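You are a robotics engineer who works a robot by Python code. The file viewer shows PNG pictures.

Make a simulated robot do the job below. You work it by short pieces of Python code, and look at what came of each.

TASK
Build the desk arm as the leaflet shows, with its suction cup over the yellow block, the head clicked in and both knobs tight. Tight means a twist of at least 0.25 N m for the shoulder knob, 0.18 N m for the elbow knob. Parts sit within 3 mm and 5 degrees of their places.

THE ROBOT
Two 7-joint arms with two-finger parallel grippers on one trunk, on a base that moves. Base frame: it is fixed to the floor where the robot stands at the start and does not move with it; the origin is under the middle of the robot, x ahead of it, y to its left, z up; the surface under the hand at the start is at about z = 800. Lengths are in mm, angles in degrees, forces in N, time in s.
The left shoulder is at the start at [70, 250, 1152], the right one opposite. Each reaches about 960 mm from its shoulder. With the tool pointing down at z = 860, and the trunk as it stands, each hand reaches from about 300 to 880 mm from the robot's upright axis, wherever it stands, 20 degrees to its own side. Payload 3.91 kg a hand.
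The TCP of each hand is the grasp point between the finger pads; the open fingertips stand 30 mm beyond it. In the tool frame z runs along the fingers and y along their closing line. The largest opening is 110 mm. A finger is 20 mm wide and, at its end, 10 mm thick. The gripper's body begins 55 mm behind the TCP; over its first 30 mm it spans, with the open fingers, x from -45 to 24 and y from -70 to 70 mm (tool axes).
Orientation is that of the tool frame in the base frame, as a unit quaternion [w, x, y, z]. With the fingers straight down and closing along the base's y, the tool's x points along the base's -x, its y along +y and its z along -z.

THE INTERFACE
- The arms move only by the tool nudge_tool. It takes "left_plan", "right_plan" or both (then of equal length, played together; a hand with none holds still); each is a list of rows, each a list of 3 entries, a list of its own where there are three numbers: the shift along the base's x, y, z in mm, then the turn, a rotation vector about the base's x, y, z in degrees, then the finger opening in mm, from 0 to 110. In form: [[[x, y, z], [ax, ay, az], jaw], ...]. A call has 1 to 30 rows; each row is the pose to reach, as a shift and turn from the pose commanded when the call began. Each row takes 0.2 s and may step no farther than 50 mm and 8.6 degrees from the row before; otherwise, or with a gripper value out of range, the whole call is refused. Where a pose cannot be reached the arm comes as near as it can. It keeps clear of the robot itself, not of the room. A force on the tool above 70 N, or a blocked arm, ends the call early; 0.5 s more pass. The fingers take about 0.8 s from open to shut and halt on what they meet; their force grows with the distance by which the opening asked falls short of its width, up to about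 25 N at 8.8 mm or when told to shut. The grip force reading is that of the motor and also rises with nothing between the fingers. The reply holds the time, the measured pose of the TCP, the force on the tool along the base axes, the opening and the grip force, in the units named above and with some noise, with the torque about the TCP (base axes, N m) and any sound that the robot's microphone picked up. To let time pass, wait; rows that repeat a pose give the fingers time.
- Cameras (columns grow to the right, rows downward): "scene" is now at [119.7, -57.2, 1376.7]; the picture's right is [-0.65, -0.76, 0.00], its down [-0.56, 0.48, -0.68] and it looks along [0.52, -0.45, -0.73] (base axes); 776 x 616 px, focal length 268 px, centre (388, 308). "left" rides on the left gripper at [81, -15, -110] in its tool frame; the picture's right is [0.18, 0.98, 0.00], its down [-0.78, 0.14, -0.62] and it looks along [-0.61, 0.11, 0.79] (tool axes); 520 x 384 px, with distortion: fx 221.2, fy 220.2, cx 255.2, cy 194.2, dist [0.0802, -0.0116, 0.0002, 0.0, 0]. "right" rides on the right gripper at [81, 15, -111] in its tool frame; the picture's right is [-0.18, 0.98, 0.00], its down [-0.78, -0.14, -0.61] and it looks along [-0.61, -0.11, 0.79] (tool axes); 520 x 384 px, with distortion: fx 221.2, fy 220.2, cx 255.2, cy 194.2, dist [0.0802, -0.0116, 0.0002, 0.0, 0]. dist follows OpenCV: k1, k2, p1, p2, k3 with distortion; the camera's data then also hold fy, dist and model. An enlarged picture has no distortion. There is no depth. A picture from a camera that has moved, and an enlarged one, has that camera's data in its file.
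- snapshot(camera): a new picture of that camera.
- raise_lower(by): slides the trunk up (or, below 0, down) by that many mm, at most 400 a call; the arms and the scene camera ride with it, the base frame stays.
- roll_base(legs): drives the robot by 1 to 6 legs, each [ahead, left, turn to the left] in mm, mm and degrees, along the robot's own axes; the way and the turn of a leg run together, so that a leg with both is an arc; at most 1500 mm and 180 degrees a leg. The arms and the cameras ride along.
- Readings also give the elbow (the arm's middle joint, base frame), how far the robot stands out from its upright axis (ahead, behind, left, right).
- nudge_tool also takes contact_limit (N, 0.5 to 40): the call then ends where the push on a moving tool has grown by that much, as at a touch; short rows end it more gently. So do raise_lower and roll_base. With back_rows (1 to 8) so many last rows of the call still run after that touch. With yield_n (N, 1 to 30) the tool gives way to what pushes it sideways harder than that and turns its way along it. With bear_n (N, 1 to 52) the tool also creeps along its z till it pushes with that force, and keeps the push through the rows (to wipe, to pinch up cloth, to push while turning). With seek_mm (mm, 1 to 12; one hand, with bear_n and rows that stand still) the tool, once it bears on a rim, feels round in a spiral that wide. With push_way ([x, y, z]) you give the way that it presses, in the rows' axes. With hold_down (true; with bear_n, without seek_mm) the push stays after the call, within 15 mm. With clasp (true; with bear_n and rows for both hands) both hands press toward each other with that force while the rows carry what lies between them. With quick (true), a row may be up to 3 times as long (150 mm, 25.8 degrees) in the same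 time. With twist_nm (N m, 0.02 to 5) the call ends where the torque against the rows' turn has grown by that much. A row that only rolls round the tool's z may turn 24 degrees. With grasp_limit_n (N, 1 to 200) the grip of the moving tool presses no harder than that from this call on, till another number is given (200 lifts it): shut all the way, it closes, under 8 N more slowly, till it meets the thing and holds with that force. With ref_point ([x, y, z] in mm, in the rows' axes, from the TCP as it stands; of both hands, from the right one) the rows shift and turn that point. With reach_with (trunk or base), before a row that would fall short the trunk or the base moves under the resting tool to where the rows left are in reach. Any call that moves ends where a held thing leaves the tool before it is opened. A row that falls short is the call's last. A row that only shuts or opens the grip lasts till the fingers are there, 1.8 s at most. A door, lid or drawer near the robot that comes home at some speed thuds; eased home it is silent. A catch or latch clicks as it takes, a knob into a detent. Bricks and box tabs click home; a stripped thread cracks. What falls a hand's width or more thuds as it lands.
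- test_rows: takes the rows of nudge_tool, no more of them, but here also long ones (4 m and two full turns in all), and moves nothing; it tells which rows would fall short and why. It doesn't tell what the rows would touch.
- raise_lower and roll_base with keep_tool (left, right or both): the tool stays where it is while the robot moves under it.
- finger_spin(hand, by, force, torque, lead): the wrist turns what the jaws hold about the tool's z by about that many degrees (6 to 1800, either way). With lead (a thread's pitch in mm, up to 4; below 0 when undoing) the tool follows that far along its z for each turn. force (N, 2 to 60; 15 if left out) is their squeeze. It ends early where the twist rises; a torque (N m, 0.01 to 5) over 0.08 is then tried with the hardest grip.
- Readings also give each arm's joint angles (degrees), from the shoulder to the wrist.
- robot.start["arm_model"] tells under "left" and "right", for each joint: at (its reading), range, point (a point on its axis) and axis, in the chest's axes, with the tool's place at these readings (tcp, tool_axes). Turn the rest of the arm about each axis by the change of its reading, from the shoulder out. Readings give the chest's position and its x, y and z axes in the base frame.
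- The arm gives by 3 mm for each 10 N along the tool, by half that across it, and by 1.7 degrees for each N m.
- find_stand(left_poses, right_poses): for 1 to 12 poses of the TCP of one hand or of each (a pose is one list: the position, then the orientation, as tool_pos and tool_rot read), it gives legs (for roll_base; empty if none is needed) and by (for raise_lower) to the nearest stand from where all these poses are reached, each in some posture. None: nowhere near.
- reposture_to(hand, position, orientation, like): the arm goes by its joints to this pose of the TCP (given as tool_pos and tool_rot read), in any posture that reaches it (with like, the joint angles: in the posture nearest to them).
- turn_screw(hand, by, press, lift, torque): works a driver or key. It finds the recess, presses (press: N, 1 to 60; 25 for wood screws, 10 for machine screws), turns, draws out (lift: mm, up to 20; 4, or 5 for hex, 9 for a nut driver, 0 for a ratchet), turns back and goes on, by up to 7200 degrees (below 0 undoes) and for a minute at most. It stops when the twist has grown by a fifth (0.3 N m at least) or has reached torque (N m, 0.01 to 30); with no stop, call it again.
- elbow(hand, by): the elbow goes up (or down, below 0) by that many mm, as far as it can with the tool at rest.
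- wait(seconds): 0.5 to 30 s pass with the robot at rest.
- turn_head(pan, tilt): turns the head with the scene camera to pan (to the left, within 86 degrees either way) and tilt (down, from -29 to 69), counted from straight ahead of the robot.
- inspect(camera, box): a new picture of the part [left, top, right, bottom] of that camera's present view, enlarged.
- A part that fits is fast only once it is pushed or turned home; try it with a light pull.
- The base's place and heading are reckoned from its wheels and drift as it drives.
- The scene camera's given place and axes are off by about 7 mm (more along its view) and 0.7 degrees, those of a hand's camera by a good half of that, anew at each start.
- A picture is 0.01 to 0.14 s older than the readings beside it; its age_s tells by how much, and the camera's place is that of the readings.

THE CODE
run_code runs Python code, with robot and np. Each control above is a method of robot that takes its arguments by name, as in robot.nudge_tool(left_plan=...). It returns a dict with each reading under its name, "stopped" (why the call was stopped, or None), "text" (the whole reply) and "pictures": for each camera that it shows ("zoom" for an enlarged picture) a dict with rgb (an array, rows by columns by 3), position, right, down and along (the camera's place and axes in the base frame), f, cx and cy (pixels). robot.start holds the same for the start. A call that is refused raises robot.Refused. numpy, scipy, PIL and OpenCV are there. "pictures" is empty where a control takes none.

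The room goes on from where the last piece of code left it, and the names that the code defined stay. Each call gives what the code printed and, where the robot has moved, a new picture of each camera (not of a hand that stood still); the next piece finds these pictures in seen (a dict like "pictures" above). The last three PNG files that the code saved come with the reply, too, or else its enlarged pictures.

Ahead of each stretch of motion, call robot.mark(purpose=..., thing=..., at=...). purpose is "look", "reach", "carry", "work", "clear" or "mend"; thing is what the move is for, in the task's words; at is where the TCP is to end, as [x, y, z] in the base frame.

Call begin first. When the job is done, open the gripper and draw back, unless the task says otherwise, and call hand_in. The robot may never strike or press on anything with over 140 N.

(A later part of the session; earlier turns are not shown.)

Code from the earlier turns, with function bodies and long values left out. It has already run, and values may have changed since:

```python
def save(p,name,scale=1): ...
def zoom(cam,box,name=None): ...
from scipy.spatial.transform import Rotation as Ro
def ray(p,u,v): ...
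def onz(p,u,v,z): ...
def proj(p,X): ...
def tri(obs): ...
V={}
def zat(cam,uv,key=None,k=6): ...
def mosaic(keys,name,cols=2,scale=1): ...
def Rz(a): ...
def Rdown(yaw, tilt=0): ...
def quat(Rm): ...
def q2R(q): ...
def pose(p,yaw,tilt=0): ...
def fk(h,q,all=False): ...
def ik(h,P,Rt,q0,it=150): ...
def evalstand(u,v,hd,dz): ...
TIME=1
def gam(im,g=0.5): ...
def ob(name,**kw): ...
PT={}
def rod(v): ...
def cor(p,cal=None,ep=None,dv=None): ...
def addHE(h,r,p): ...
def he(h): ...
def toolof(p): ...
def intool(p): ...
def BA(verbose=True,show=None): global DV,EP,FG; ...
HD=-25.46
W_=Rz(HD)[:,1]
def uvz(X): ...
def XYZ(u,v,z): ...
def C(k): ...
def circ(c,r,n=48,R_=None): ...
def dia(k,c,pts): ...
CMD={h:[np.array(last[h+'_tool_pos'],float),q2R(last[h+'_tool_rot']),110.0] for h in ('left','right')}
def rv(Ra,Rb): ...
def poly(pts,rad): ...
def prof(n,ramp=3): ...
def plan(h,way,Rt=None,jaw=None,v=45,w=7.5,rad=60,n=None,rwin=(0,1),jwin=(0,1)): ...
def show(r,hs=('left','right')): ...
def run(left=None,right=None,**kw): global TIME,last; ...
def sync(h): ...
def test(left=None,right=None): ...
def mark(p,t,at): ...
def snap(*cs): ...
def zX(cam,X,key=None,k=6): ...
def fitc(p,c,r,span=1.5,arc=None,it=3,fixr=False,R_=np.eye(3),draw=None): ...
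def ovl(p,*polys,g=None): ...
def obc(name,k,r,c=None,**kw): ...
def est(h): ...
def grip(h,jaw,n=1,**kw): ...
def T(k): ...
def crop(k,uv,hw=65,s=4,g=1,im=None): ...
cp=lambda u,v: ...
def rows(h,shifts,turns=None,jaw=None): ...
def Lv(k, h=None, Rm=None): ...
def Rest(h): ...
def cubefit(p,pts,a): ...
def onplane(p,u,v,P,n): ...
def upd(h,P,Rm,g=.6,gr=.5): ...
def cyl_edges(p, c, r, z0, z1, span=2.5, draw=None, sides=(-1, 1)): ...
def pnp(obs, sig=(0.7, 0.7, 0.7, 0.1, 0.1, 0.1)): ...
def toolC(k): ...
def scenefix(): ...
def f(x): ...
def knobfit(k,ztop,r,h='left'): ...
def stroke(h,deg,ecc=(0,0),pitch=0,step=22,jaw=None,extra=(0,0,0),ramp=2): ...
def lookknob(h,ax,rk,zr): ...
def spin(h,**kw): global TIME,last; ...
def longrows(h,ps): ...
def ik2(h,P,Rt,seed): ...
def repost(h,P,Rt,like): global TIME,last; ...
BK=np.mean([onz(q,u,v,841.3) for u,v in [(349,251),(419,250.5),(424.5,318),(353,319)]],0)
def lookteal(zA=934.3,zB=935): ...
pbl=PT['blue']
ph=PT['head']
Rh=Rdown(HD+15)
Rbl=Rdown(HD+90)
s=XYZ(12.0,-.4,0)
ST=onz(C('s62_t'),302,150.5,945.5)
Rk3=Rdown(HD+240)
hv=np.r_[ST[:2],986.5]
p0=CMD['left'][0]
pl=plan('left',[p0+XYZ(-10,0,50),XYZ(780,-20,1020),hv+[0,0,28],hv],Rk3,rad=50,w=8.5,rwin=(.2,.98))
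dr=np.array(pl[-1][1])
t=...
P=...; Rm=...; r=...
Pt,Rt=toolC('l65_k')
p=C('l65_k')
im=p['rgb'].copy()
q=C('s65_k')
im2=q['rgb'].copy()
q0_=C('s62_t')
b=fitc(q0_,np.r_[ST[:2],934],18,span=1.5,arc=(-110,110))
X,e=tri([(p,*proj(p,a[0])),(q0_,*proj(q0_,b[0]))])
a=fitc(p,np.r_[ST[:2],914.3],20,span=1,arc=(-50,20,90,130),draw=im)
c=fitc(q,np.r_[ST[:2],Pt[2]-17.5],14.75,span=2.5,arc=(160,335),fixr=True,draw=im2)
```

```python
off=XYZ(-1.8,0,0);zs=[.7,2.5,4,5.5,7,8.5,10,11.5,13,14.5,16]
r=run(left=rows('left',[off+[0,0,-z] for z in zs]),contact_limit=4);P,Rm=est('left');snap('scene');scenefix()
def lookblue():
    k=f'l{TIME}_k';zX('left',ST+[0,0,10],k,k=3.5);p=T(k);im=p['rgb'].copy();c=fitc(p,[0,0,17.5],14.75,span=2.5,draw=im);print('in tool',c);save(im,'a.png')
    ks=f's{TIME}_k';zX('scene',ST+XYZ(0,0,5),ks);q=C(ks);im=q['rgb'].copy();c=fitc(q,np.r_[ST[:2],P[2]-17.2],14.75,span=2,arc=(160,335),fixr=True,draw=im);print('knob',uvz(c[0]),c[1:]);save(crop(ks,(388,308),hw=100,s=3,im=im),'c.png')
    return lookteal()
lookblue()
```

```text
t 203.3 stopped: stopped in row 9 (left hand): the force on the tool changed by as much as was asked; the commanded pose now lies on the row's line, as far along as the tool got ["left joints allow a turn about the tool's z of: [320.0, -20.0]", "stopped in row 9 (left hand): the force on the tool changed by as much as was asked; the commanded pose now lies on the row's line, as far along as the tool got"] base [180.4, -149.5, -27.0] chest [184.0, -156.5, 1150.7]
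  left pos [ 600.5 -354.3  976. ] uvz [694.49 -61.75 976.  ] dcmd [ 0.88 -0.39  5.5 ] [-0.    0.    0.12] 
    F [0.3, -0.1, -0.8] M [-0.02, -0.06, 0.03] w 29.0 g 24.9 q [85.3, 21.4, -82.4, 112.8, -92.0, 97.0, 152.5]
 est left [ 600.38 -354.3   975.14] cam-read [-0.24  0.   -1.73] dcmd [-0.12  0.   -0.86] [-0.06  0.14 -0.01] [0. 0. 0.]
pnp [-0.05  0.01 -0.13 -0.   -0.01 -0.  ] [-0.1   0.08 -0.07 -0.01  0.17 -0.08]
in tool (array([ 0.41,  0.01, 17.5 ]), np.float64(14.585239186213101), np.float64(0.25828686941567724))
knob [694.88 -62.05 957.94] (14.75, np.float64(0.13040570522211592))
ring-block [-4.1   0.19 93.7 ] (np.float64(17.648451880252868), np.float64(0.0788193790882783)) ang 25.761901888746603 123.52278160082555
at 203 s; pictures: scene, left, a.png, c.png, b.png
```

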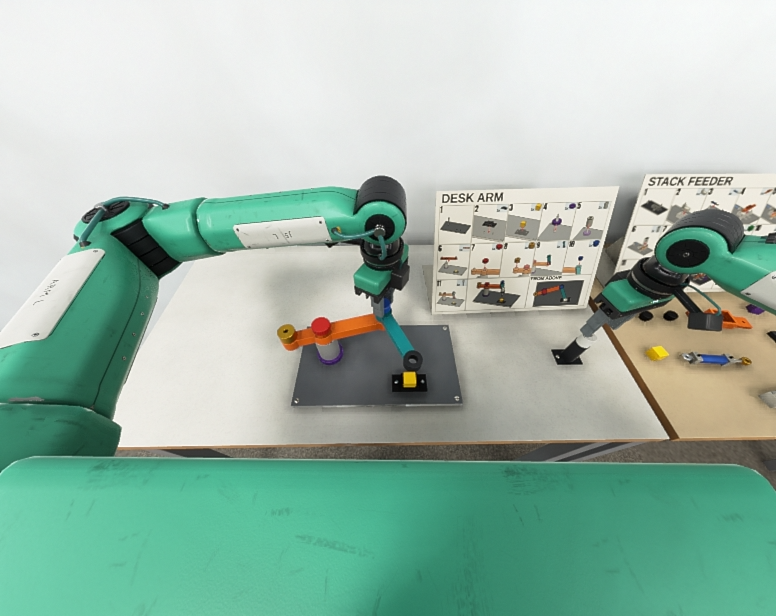

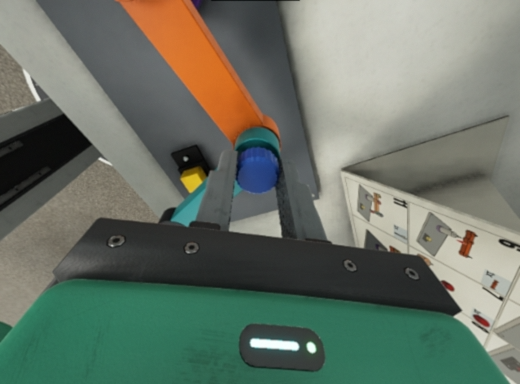

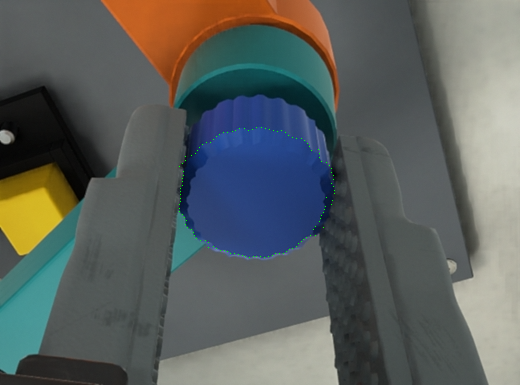

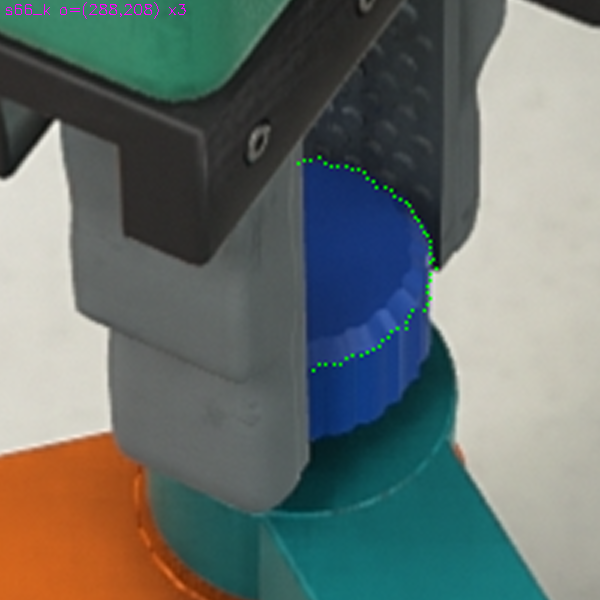

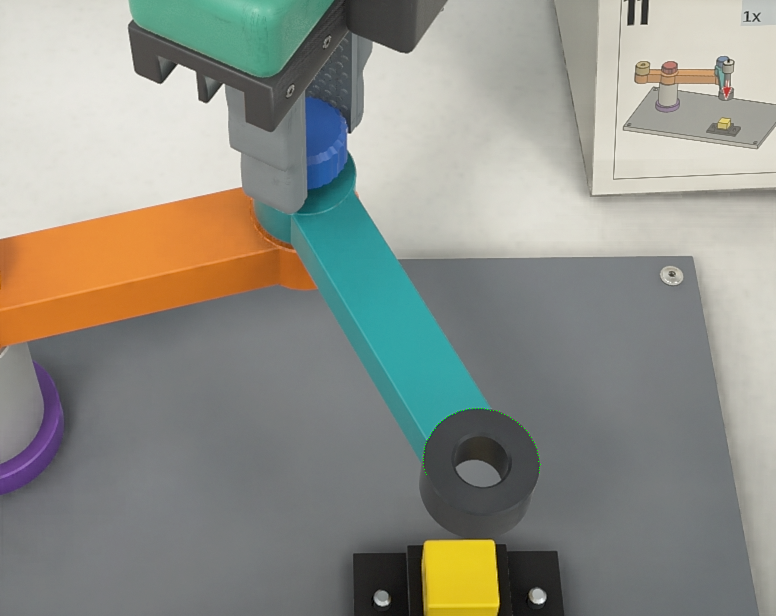

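```python
CMD['left'][0]=P
mark('work','blue elbow knob',P-[0,0,4])
r=run(left=stroke('left',310,(.2,.05)),bear_n=4,twist_nm=.15);P,Rm=est('left');snap('scene');scenefix();lookblue()
if not r['stopped']:
    F=np.array(r['left_contact_force']);cen=np.r_[F[:2]*.1,1.2]
    pl=rows('left',[[0,0,1.2]],jaw=39)+stroke('left',-310,jaw=39,step=23.5)
    for row in pl[1:]:row[0]=cen.round(3).tolist()
    r=run(left=pl);P,Rm=est('left');snap('scene');scenefix();lookblue()
```

```text
t 207.2 stopped: None ["left joints allow a turn about the tool's z of: [10.0, -330.0]"] base [180.4, -149.5, -27.0] chest [184.2, -156.5, 1150.7]
  left pos [ 599.4 -354.   974.8] uvz [693.37 -61.95 974.8 ] dcmd [-1.1   0.42 -0.34] [-0.08  0.08  0.07] 
    F [2.3, -2.1, 1.8] M [-0.08, 0.01, 0.03] w 29.0 g 25.0 q [86.7, 21.6, -84.0, 112.9, -91.3, 95.4, -157.3]
 est left [ 599.95 -354.34  975.02] cam-read [ 1.09 -0.69  0.43] dcmd [ 0.55 -0.34  0.22] [-0.03 -0.14  0.  ] [0. 0. 0.]
pnp [-0.02  0.01 -0.07 -0.    0.    0.  ] [-0.05  0.05 -0.09  0.01  0.15 -0.06]
in tool (array([ 0.35,  0.36, 17.5 ]), np.float64(14.714828891278028), np.float64(0.20093272378255644))
knob [691.88 -60.78 957.82] (14.75, np.float64(0.43479655129145467))
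ring-block [-4.06  0.06 93.7 ] (np.float64(17.64172735792374), np.float64(0.06872929608558209)) ang 25.82148882329769 123.54530455606894
t 210.8 stopped: None ["left joints allow a turn about the tool's z of: [320.0, -20.0]"] base [180.4, -149.5, -27.0] chest [184.8, -154.4, 1147.5]
  left pos [ 599.3 -353.8  974.3] uvz [693.19 -61.81 974.3 ] dcmd [-0.33  0.41 -1.7 ] [ 0.24 -0.15  0.07] 
    F [0.0, 0.4, 0.1] M [0.01, -0.03, -0.03] w 38.9 g 0.0 q [84.2, 21.1, -81.0, 112.7, -92.4, 98.5, 152.5]
 est left [ 599.92 -354.01  973.95] cam-read [ 1.23 -0.42 -0.7 ] dcmd [ 0.29  0.2  -2.05] [ 0.3  -0.06  0.04] [ 0.24 -0.15  0.07]
pnp [-0.01 -0.02 -0.04  0.    0.    0.02] [-0.04 -0.06  0.04  0.06  0.   -0.01]
in tool (array([-0.11,  0.11, 17.5 ]), np.float64(14.808035352435654), np.float64(0.2309219833179501))
knob [695.25 -61.94 956.75] (14.75, np.float64(0.22232669731354804))
ring-block [-4.18  0.   93.7 ] (np.float64(17.64269739607247), np.float64(0.06039442418598995)) ang 25.824661732172014 123.67406434381925
at 211 s; pictures: scene, left, a.png, c.png, b.png
```

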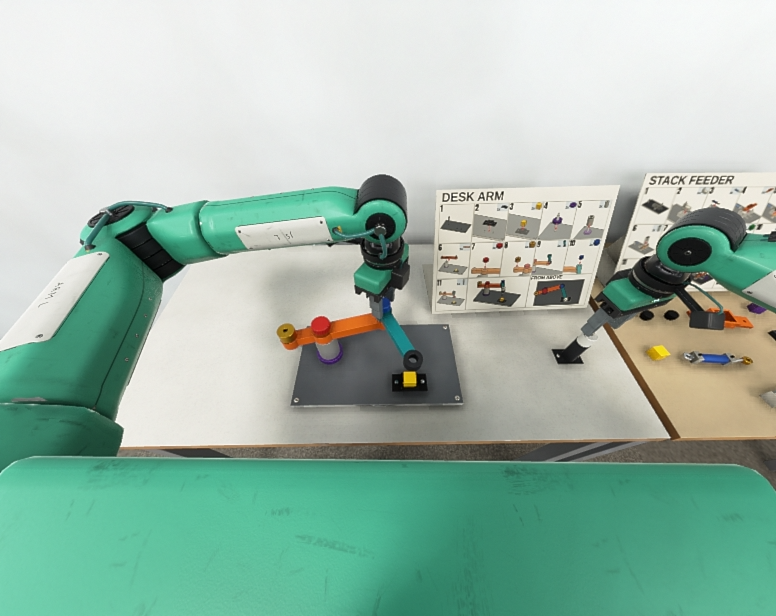

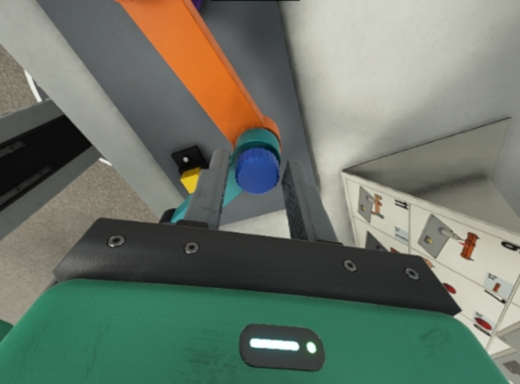

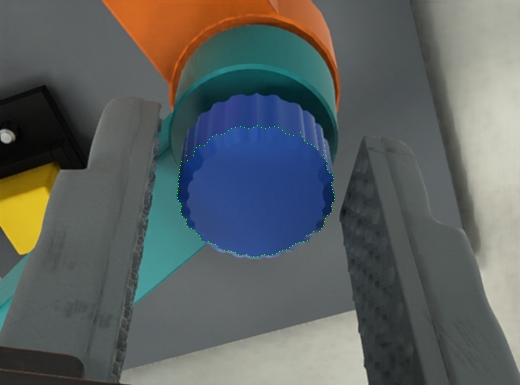

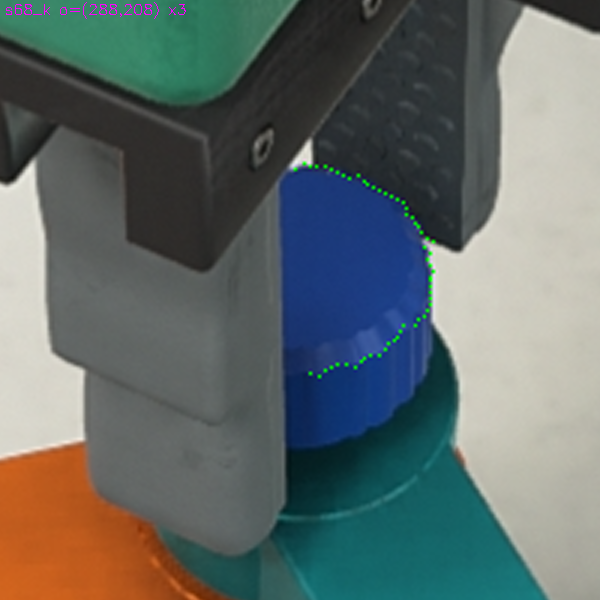

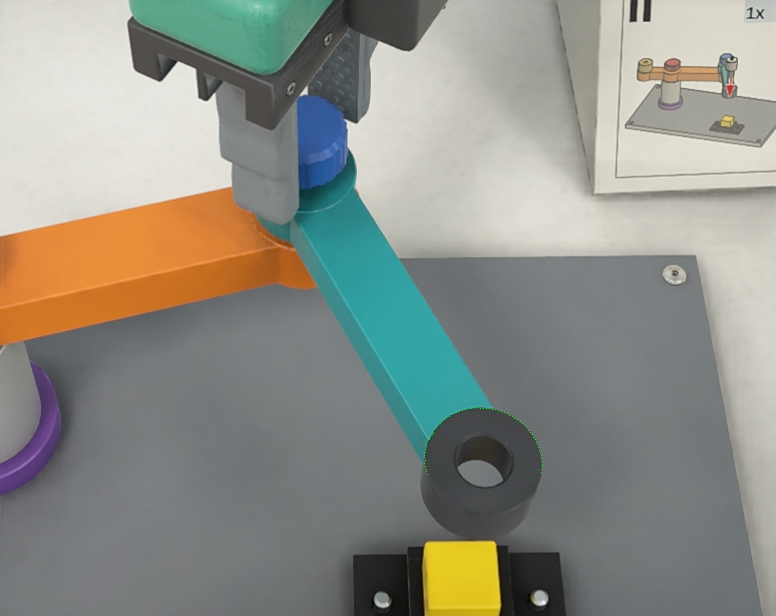

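```python
r=spin('left',by=1260,lead=1.25,force=15)
P,Rm=est('left');snap('scene');scenefix();RG=lookblue();print(uvz(RG))
```

```text
t 246.5 stopped: it turns too hard, or the strokes slip, at about 0.35 N m ['fingers rolled: 790.0', 'strokes: 7', 'stopped: it turns too hard, or the strokes slip, at about 0.35 N m'] base [180.4, -149.5, -27.0] chest [184.8, -154.4, 1147.5]
  left pos [ 601.1 -354.6  972.1] uvz [695.16 -61.76 972.1 ] dcmd [ 1.47 -0.39 -3.9 ] [   0.12    1.55 -130.73] 
    F [0.5, -0.7, -0.1] M [0.03, 0.0, -0.01] w 46.0 g 0.0 q [82.4, 20.5, -79.3, 112.0, -93.0, 100.9, 21.2]
 est left [ 601.29 -354.61  972.47] cam-read [ 0.38 -0.01  0.75] dcmd [ 0.19 -0.01  0.37] [-0.03 -0.04 -0.19] [0. 0. 0.]
pnp [ 0.   -0.02 -0.04  0.    0.    0.01] [-0.03 -0.08  0.06  0.08 -0.04 -0.01]
in tool (array([ 0.2 ,  0.26, 17.5 ]), np.float64(14.78894624441875), np.float64(0.17890124079273662))
knob [697.63 -63.74 955.27] (14.75, np.float64(0.4953268483231561))
ring-block [-0.97  0.13 93.7 ] (np.float64(17.99834510463856), np.float64(0.06636492093500834)) ang 26.432470813193508 120.73462127828014
[ 587.1  -115.55  935.  ]
at 247 s; pictures: scene, left, a.png, c.png, b.png
```

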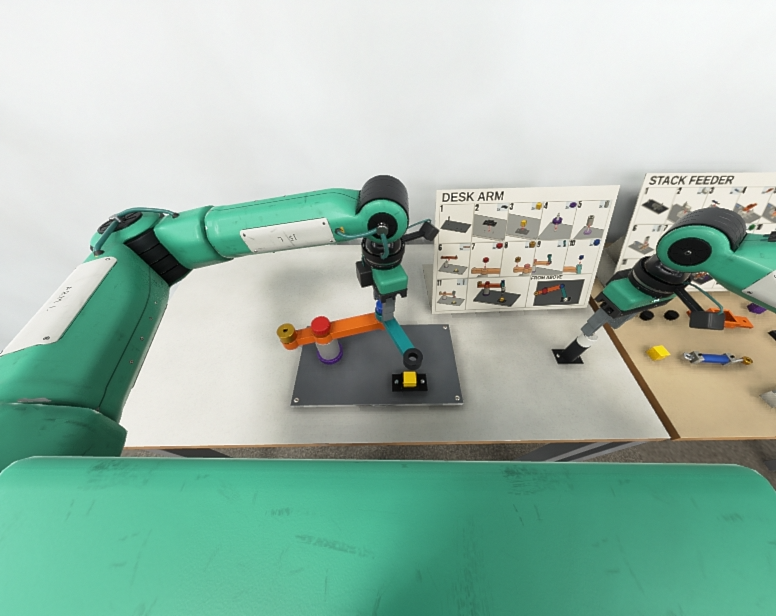

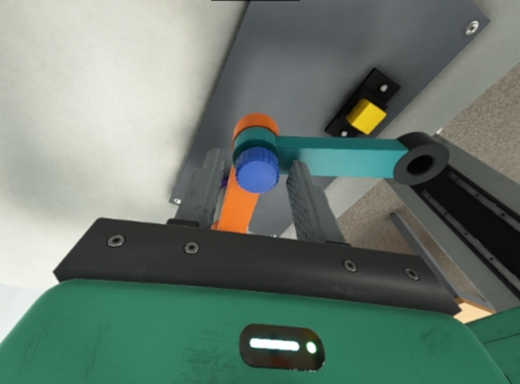

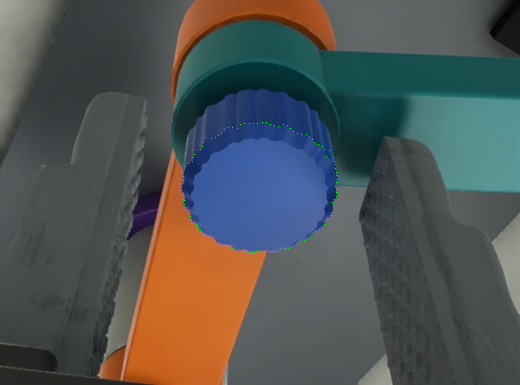

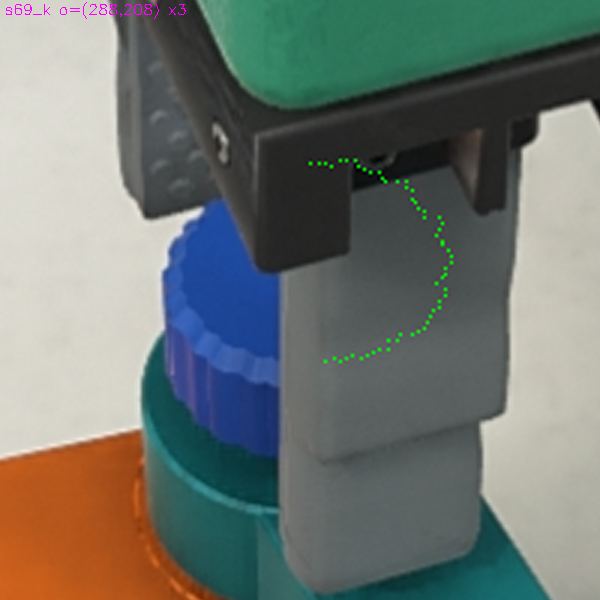

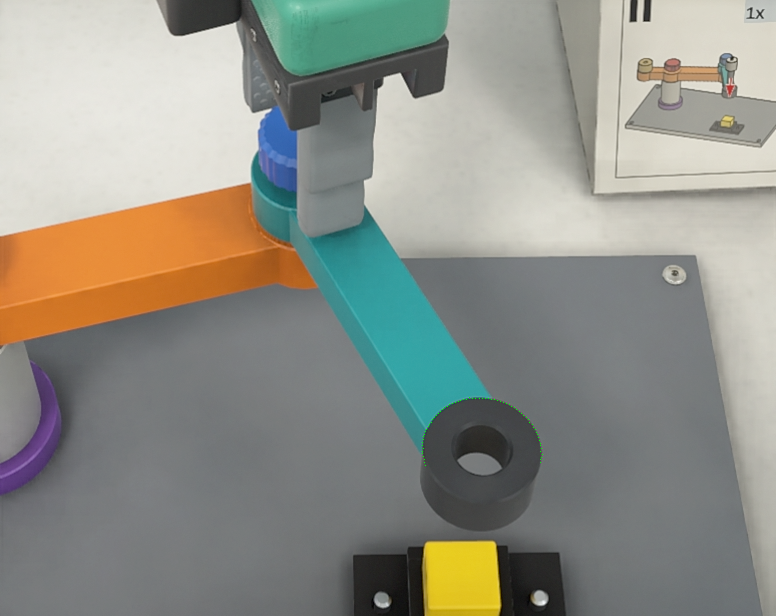

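```python
zX('left',RG,'l69_ring',k=4);zX('left',PT['pin2'],'l69_pin2');zX('left',PT['sNR'],'l69_nr');zX('left',PT['sFL'],'l69_fl');zX('left',BK,'l69_bk',k=4)
V['l69_ringg']=dict(V['l69_ring'],rgb=gam(V['l69_ring']['rgb']))
mosaic(['l69_ringg','l69_pin2','l69_nr','l69_fl','l69_bk'],'a.png')
CMD['left'][0]=P;LR=XYZ(740,215,1040)
mark('clear','blue elbow knob',LR)
r=run(left=plan('left',[P+[0,0,58],LR],rad=35))
est('right');snap('scene');scenefix()
zX('right',ph-[0,0,15],'r70_head',k=5);zX('scene',ph-[0,0,40],'s70_head');RG=lookteal();print(uvz(RG))
mosaic(['r70_head','s70_head'],'c.png')
```

```text
t 249.2 stopped: None ["left joints allow a turn about the tool's z of: [160.0, -180.0]"] base [180.4, -149.5, -27.0] chest [183.1, -154.5, 1148.9]
  left pos [ 758.8 -124.2 1038. ] uvz [ 738.5   214.06 1038.  ] dcmd [-1.76 -0.21 -2.  ] [-0.    0.   -0.08] 
    F [0.0, -0.1, -0.5] M [-0.02, -0.01, -0.04] w 46.0 g 0.1 q [91.1, 58.5, -78.2, 116.1, -83.7, 102.3, -11.0]
 est right [ 375.47 -729.88  951.38] cam-read [-0.65 -0.17 -0.83] dcmd [ 0.56 -0.09  1.16] [ 0.13  0.07 -0.06] [0.22 0.01 0.01]
pnp [-0.03 -0.04 -0.08  0.   -0.    0.  ] [-0.08 -0.    0.03 -0.    0.05 -0.01]
ring-block [-0.87  0.13 93.7 ] (np.float64(17.972559096649313), np.float64(0.05206979843309334)) ang 26.454555644007062 120.64550507585955
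[ 587.2  -115.55  935.  ]
at 249 s; pictures: scene, left, a.png, b.png, c.png
```

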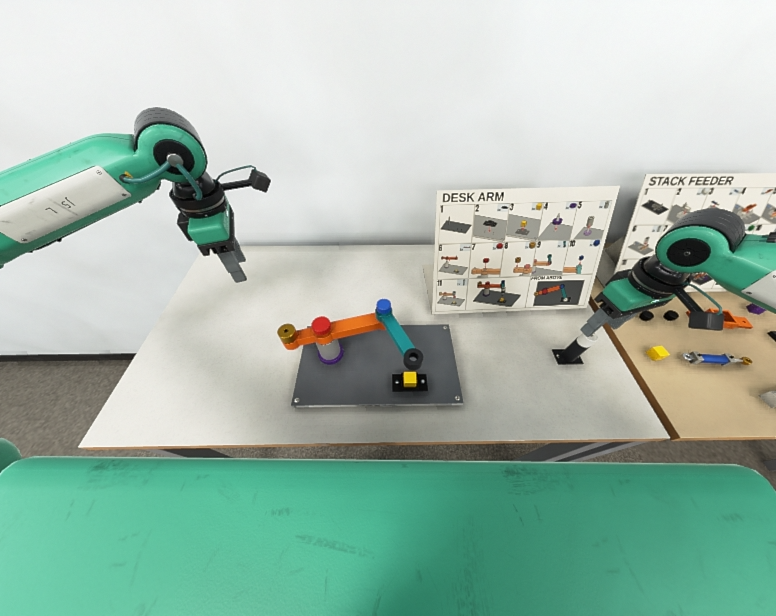

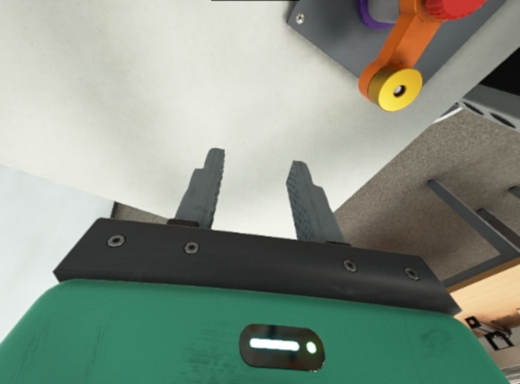

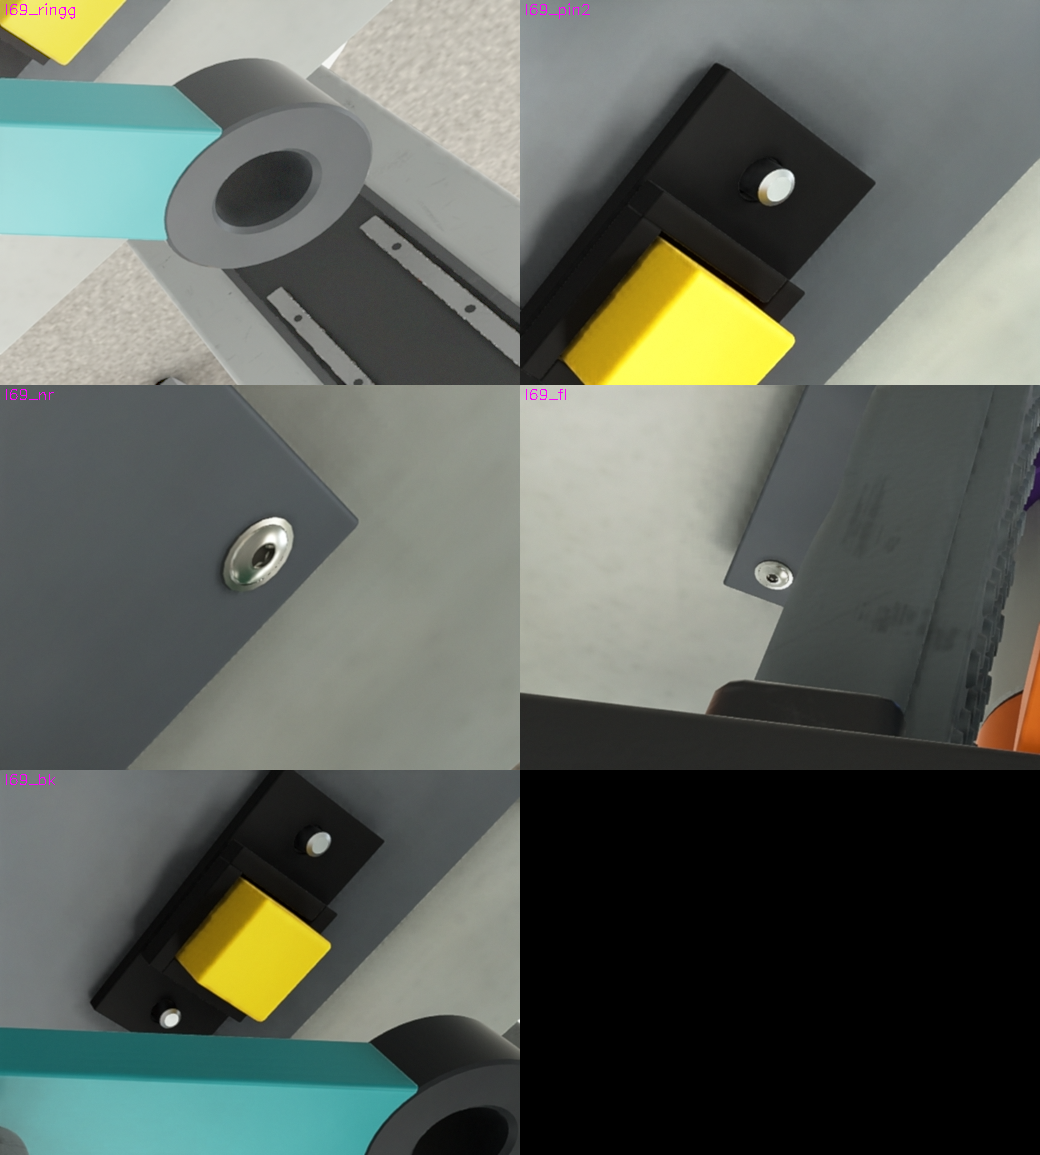

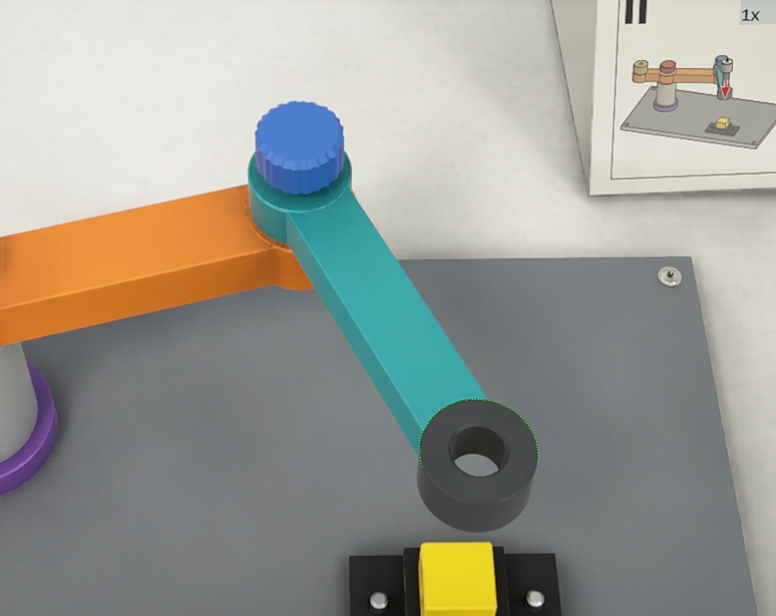

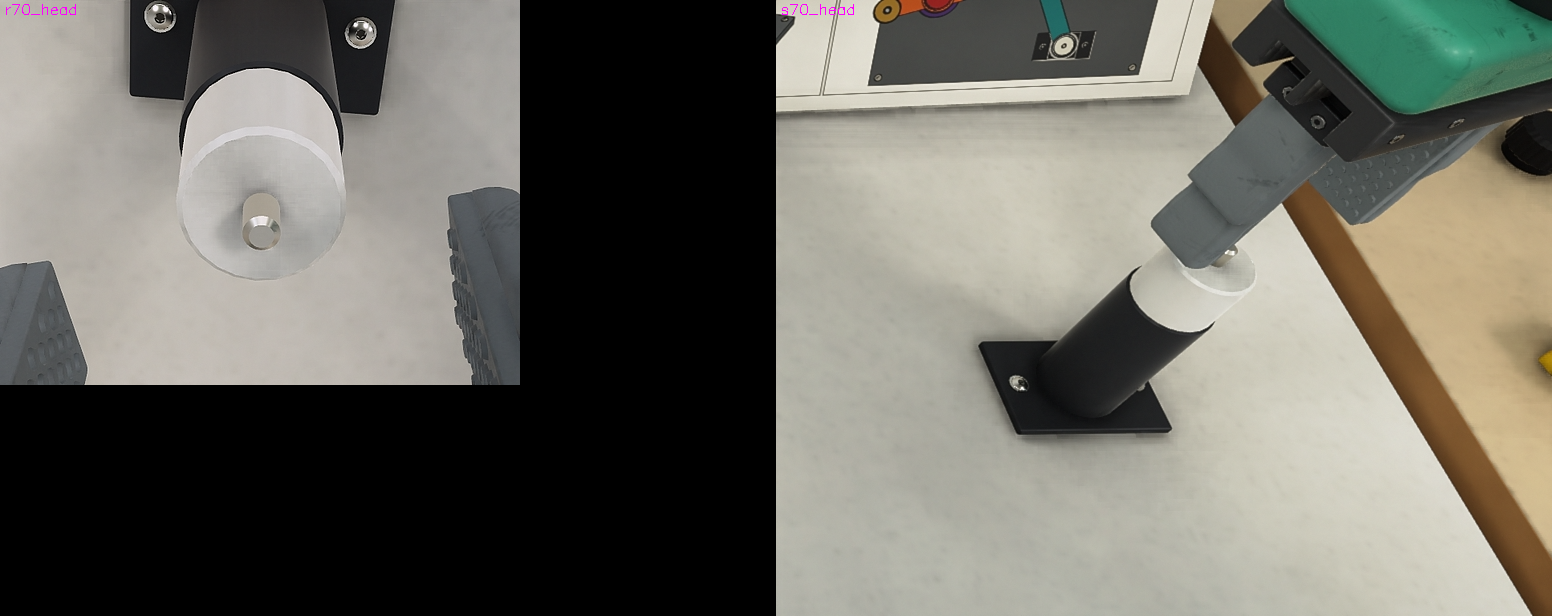

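```python
pnp([('l69_pin2',PT['pin2'],(259,187)),('l69_nr',PT['sNR'],(263.5,171)),('l69_fl',PT['sFL'],(252.5,193.5)),('l69_bk',PT['pin1'],(171.5,249.5))])
p=C('l69_ring');q=C('s70_t');a=fitc(p,RG,18,span=1.5,arc=(60,230));RGc,e=tri([(p,*proj(p,a[0])),(q,*proj(q,RG))]);print('ring',uvz(a[0]),a[1],uvz(RGc),e)
print('hole',uvz(tri([(p,266.5,191.5),(q,478,451.5)])[0]))
print('block',uvz(np.mean([onz(C('l69_bk'),u,v,841) for u,v in [(266,127),(333,175),(262,254),(197,211)]],0)))
ob('head',r70_head=(261.3,236),r61_head=(256.7,221));ob('hscrew',r70_head=(361,34),r61_head=(325.5,78))
d0=dict(DV);BA(False,['head','hscrew']);DV={**d0,**DV};ph=PT['head']
def zonaxis(p,c,r,u,v):
    o,d=ray(p,u,v);oo=(o-c)[:2];dd=d[:2];A=dd@dd;B=oo@dd;t=(-B-np.sqrt(B*B-A*(oo@oo-r*r)))/A;return (o+t*d)[2]
p=C('r70_head');c=fitc(p,np.r_[ph[:2],894],14,span=1.5,arc=(-100,70));print(uvz(c[0]),c[1:])
print('top',zonaxis(p,ph,c[1],262,127),'bottom',zonaxis(p,ph,c[1],262,68),'scene bottom',zonaxis(C('s70_head'),ph,c[1],1155-776,320))
Pt,Rt=toolC('r70_head');print(uvz(Pt),uvz(CMD['right'][0]))
```

```text
pnp [ 0.78  0.14  0.72  0.03 -0.    0.11] [ 2.85  4.98 -2.71 -3.68 -0.99 -2.45  1.78  1.42]
ring [ 587.57 -115.36  935.  ] 17.807634874763252 [ 587.33 -115.46  934.79] [0.14 0.14]
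hole [ 587.2  -115.44  934.83]
block [ 587.22 -115.61  841.  ]
scene [  1.76  -1.69 -11.43   0.2   -0.15  -0.46] [0.83 0.94 0.69 0.08 0.07 0.06]
left [-1.24 -0.98  2.61  0.41 -0.04  0.24] [0.25 0.32 0.46 0.08 0.08 0.05]
right [ 1.34 -2.06  0.24  0.19  0.04  0.01] [0.25 0.37 0.52 0.1  0.07 0.06]
ep [ 2.09 -1.78  0.58] fg [ 9.79  0.85 29.86] [0.08 0.14 0.36] cost 57.73547299583238
rms 0.4501174561238962 [(('red', 's1_left'), [-2.4, -1.2])] finger [ 0.4  0.2  0.6  1.6 -2.6  0.4 -0.6  0.8  0.4  0.  -1.4 -0.8  0.2  0.2  0.2 -1.6 -0.4 -0.6  0.2 -0.4  0.6 -1.2 -0.8 -0.  -0.   1.6 -0.  -0.2]
head [ 375.63 -729.65  904.23] uv 652.8 -497.3 [0.39 0.4  0.75]
hscrew [ 385.43 -708.9   805.13] uv 652.7 -474.4 [0.38 0.41 0.75]
[ 653.34 -496.81  894.  ] (np.float64(13.52912720120036), np.float64(0.057196600777719375))
top 893.6574621163561 bottom 868.0000704493805 scene bottom 869.7597518501786
[ 652.31 -498.01  950.79] [ 652.23 -497.76  950.23]
at 249 s; pictures: none, as the robot has not moved
```

```python
mark('reach','suction head',[*ph[:2],904.5])
CMD['right'][0]=(CMD['right'][0]+Pt)/2
r=run(right=plan('right',[[*ph[:2],904.5]],Rh,46,v=14))
if not r['stopped']:
    grip('right',0,2);P,Rm=est('right');upd('right',P,Rm,.4,.4);zph=P[2]
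    k=f'r{TIME}_head';zX('right',ph-[0,0,15],k,k=3.5);print('tip in tool',onz(T(k),*proj(C(k),ph),P[2]-904.2));save(V[k],'a.png')
    Rh2=Rdown(HD+80);hv=np.r_[RGc[:2],1044];p0=CMD['right'][0]
    pl=plan('right',[p0+[0,0,162],hv+[0,0,24],hv],Rh2,rad=70,v=32,rwin=(.2,.92))
    print(robot.test_rows(right_plan=pl+[[(hv-p0-[0,0,80]).tolist(),pl[-1][1],0]])['text'],len(pl),[x[0] for x in pl[:7]])
```

```text
t 250.8 stopped: None ["right joints allow a turn about the tool's z of: [140.0, -190.0]"] base [180.4, -149.5, -27.0] chest [183.0, -154.3, 1148.9]
  right pos [ 375.2 -726.5  906.1] uvz [ 651.07 -494.66  906.1 ] dcmd [-0.43  3.15  1.6 ] [ 0.2  -0.36  0.13] 
    F [0.0, -0.5, 1.0] M [-0.02, -0.01, -0.03] w 45.2 g 0.1 q [72.5, 83.5, -80.1, 123.0, 84.3, -84.3, 23.1]
t 251.6 stopped: None ["right joints allow a turn about the tool's z of: [140.0, -190.0]"] base [180.4, -149.5, -27.0] chest [183.0, -154.4, 1148.9]
  right pos [ 374.3 -728.1  904.7] uvz [ 650.95 -496.49  904.7 ] dcmd [-1.33  1.55  0.2 ] [ 0.21 -0.25  0.13] 
    F [-1.6, -1.3, -0.1] M [-0.02, -0.02, 0.01] w 26.6 g 25.0 q [72.4, 83.6, -80.1, 122.9, 84.3, -84.3, 23.0]
 est right [ 374.38 -728.46  904.55] cam-read [ 0.17 -0.72 -0.31] dcmd [-1.25  1.19  0.05] [ 0.18 -0.19 -0.04] [ 0.21 -0.25  0.13]
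tip in tool [-1.42 -0.64  0.35]
every row is in reach 20 [[0.0, 0.0, 8.933], [0.0, 0.0, 26.798], [0.0, 0.0, 53.596], [0.0, 0.0, 84.861], [0.694, 2.45, 115.942], [4.534, 16.003, 143.407], [11.809, 41.68, 158.811]]
at 252 s; pictures: scene, right, a.png
```

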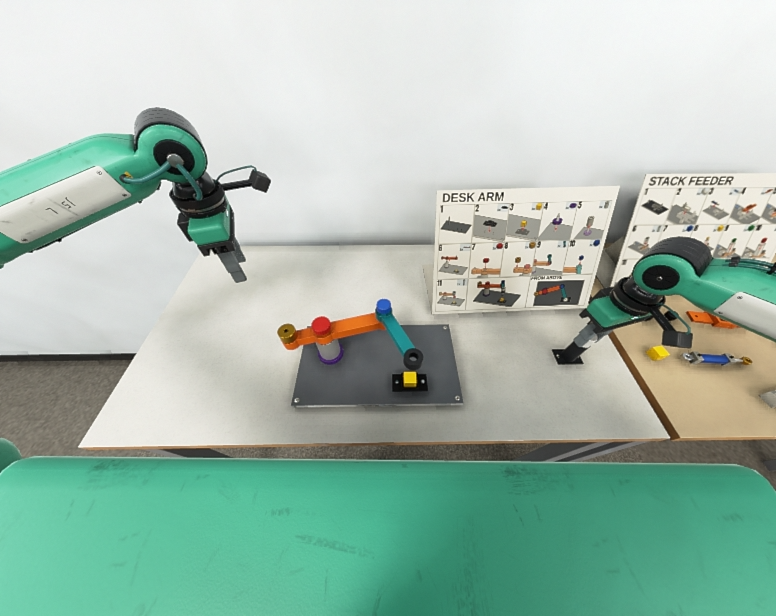

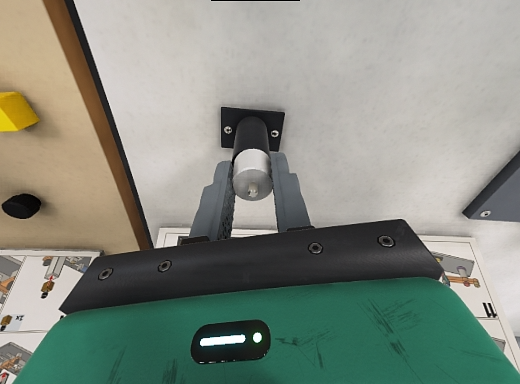

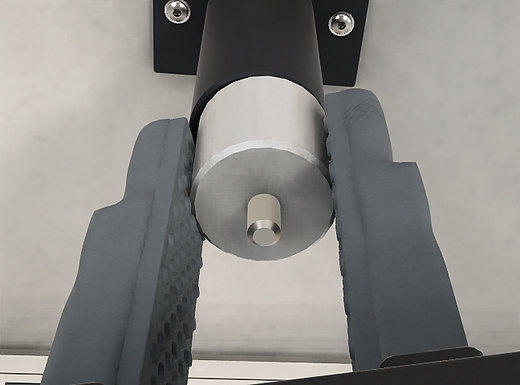

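```python
s=np.array([-.4,-.8,0]);hv=np.r_[(RGc-Rh2@[-1.4,0,0])[:2],1043]
pl=plan('right',[p0+s+[0,0,162],hv+[0,0,24],hv],Rh2,rad=70,v=32,rwin=(.2,.92))
pl=rows('right',[s+[0,0,z] for z in (3,10,20,32,46,63)])+pl[3:]
mark('carry','suction head into the black ring of the forearm',[*hv[:2],970])
r=run(right=pl);P,Rm=est('right');snap('scene');scenefix()
zX('right',RGc+[0,0,40],'r73_h',k=3);zX('right',RGc+[0,0,8],'r73_ring');zX('scene',RGc+[0,0,25],'s73_h');zX('right',PT['sNR'],'r73_nr');zX('right',PT['sFL'],'r73_fl')
for k in ('r73_h','r73_ring'):V[k+'g']=dict(V[k],rgb=gam(V[k]['rgb'],.6))
mosaic(['r73_hg','r73_ringg','r73_nr','r73_fl'],'a.png');save(crop('s73_h',(388,308),hw=150,s=3,g=.7),'b.png')
```

```text
t 257.3 stopped: None ["right joints allow a turn about the tool's z of: [150.0, -190.0]"] base [180.4, -149.5, -27.0] chest [184.9, -152.6, 1147.4]
  right pos [ 478.6 -358.9 1045.1] uvz [ 586.41 -118.3  1045.1 ] dcmd [-1.24 -1.03  2.1 ] [-0.05  0.1  -0.13] 
    F [-0.2, 0.1, -1.9] M [0.01, -0.01, 0.03] w 26.6 g 24.9 q [96.8, 26.4, -80.0, 130.4, 103.1, -96.1, 24.1]
 est right [ 478.89 -358.73 1045.12] cam-read [0.58 0.34 0.04] dcmd [-0.95 -0.86  2.12] [-0.25  0.06 -0.31] [-0.05  0.1  -0.13]
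pnp [-0.04 -0.02 -0.13  0.   -0.01 -0.  ] [-0.1   0.06 -0.02  0.    0.11 -0.08]
at 257 s; pictures: scene, right, a.png, b.png
```

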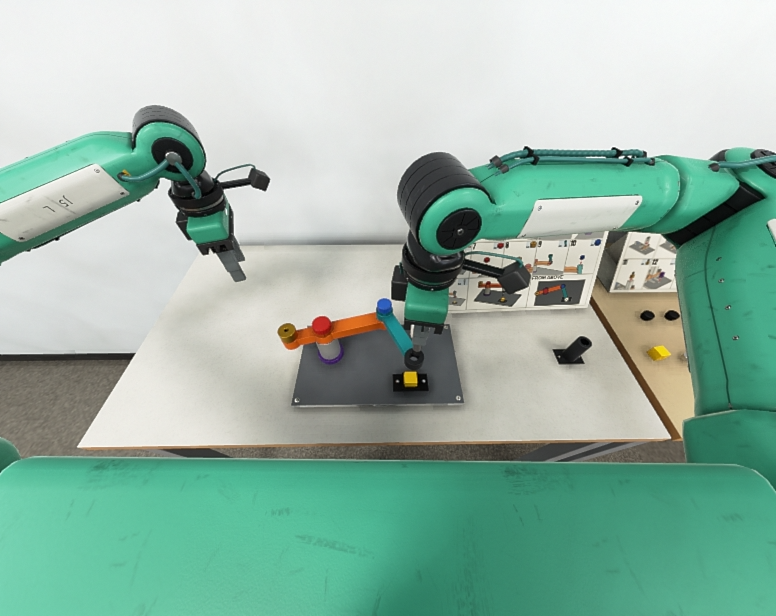

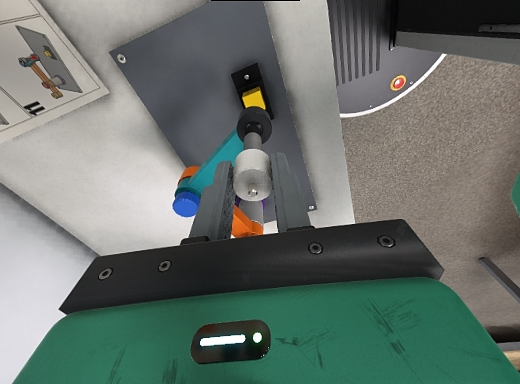

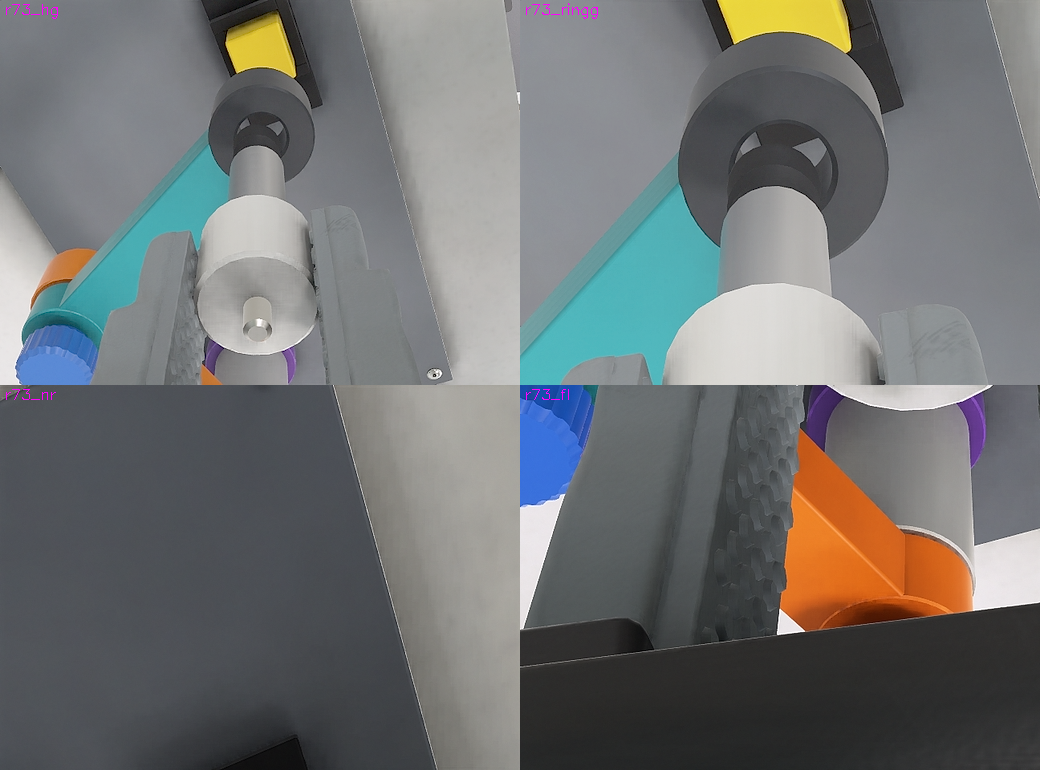

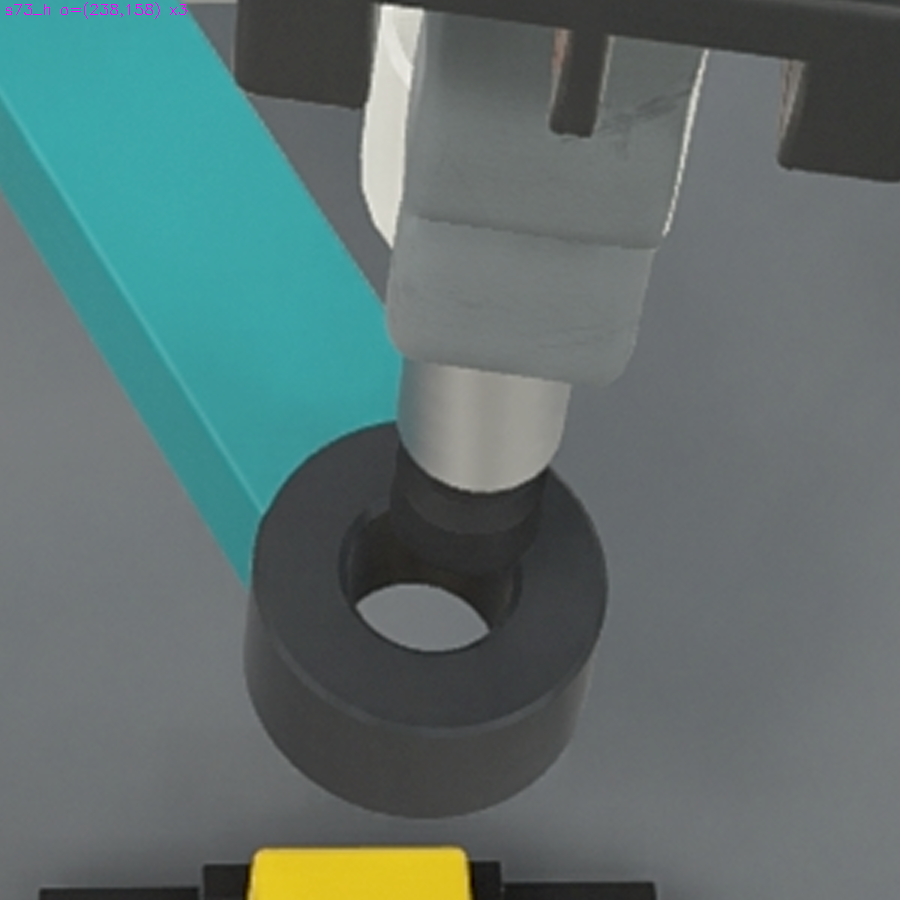

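```python
p=C('r73_ring');im=gam(p['rgb'],.6);a=fitc(p,RGc-[0,0,.5],18,span=2,arc=(140,320),draw=im);print('ring hand',uvz(a[0]),a[1:])
pnp([('r73_ring',RGc-[0,0,.5],proj(p,a[0])),('r73_h',PT['sNL'],(434.5,374.5))]);Pt,Rt=toolC('r73_h');print(uvz(Pt),rv(Rh2,Rt))
p=C('r73_ring');q=C('s73_h');im2=gam(q['rgb'],.7)
z1=zonaxis(q,RGc,8,238+480/3,158+492/3);z2=zonaxis(p,RGc,8,257,186);print(z1,z2);z=(z1+z2)/2
a=fitc(p,np.r_[RGc[:2],z],8,span=2.5,arc=(170,300),fixr=True,draw=im,it=4);b=fitc(q,np.r_[RGc[:2],z],8,span=2.5,arc=(70,210),fixr=True,draw=im2,it=4);X,e=tri([(p,*proj(p,a[0])),(q,*proj(q,b[0]))]);print(uvz(a[0]),uvz(b[0]),'stem',uvz(X),e,uvz(X-RGc))
print(cyl_edges(p,X,8,X[2]+2,X[2]+14,span=1.5,draw=im),cyl_edges(q,X,8,X[2]+1,X[2]+5,span=1.5,draw=im2))
tip=Pt+Rt@onz(T('r73_h'),258,330.5,.35);print('tip',uvz(tip),'lean deg',np.degrees(uvz(tip-X)[:2]/(tip-X)[2]))
print('cup bottom',zonaxis(q,X,7.5,238+465/3,158+573/3),zonaxis(p,X,7.5,259,145))
save(im,'a.png');save(crop('s73_h',(388,308),hw=100,s=3,im=im2),'b.png')
```

```text
ring hand [ 587.03 -115.12  934.29] (np.float64(18.055303985658195), np.float64(0.02025887135099147))
pnp [-0.31 -0.17 -0.14 -0.   -0.02  0.  ] [-0.09 -0.1   0.04  0.23]
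[ 587.04 -118.08 1045.15] [-0.25  0.05 -0.32]
966.8196265257745 960.1081911673093
[ 588.02 -117.11  963.46] [ 589.33 -118.2   963.46] stem [ 587.77 -117.98  965.91] [0.19 0.19] [ 0.45 -2.52 31.13]
(array([0.19, 0.22]), array([-0.93,  0.38])) (array([0.11, 0.11]), array([0.23, 0.97]))
tip [ 586.62 -117.93 1044.8 ] lean deg [-0.83  0.04]
cup bottom 949.0051518245401 947.5441203013543
at 257 s; pictures: a.png, b.png
```

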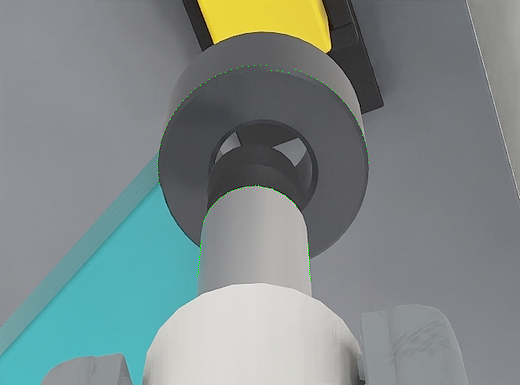

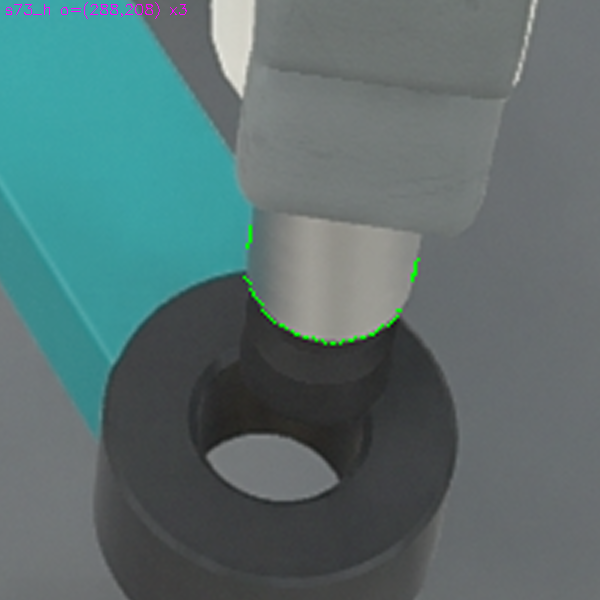

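```python
CMD['right'][0]=Pt.copy()
off=XYZ(.45,2.3,0);zs=[1.5,5,9,12.5,16,20,24,27.5,30.5,34,38,43,48,53,58,62,66,69,71.5,73.5,75,76]
r=run(right=rows('right',[off+[0,0,-z] for z in zs],[W_*.55]*len(zs)),contact_limit=8);P,Rm=est('right');snap('scene');scenefix()
def lookhead():
    k=f'r{TIME}_h';zX('right',RGc+[0,0,10],k,k=4);ks=f's{TIME}_h';zX('scene',RGc+[0,0,-15],ks)
    save(gam(V[k]['rgb'],.7),'a.png',1.5);save(crop(ks,(388,308),hw=130,s=3,g=.7),'b.png')
lookhead()
```

```text
t 262.4 stopped: stopped in row 22 (right hand): the force on the tool changed by as much as was asked; the commanded pose now lies on the row's line, as far along as the tool got ["right joints allow a turn about the tool's z of: [150.0, -190.0]", 'heard: snap', "stopped in row 22 (right hand): the force on the tool changed by as much as was asked; the commanded pose now lies on the row's line, as far along as the tool got"] base [180.4, -149.4, -27.0] chest [184.5, -152.9, 1147.3]
  right pos [ 480.9 -358.1  969.8] uvz [ 588.14 -116.59  969.8 ] dcmd [ 0.24 -1.02  0.65] [ 0.07 -0.08 -0.18] 
    F [-2.1, -1.9, -1.5] M [-0.01, -0.04, 0.01] w 26.6 g 24.2 q [89.6, 26.5, -86.8, 131.8, 92.1, -92.4, 24.3]
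 est right [ 480.45 -357.72  970.24] cam-read [-0.91  0.76  0.89] dcmd [-0.45  0.38  0.44] [-0.22 -0.09 -0.06] [0. 0. 0.]
pnp [-0.03  0.03 -0.16 -0.   -0.   -0.  ] [-0.05  0.03  0.03  0.17  0.   -0.22]
at 262 s; pictures: scene, right, a.png, b.png
```

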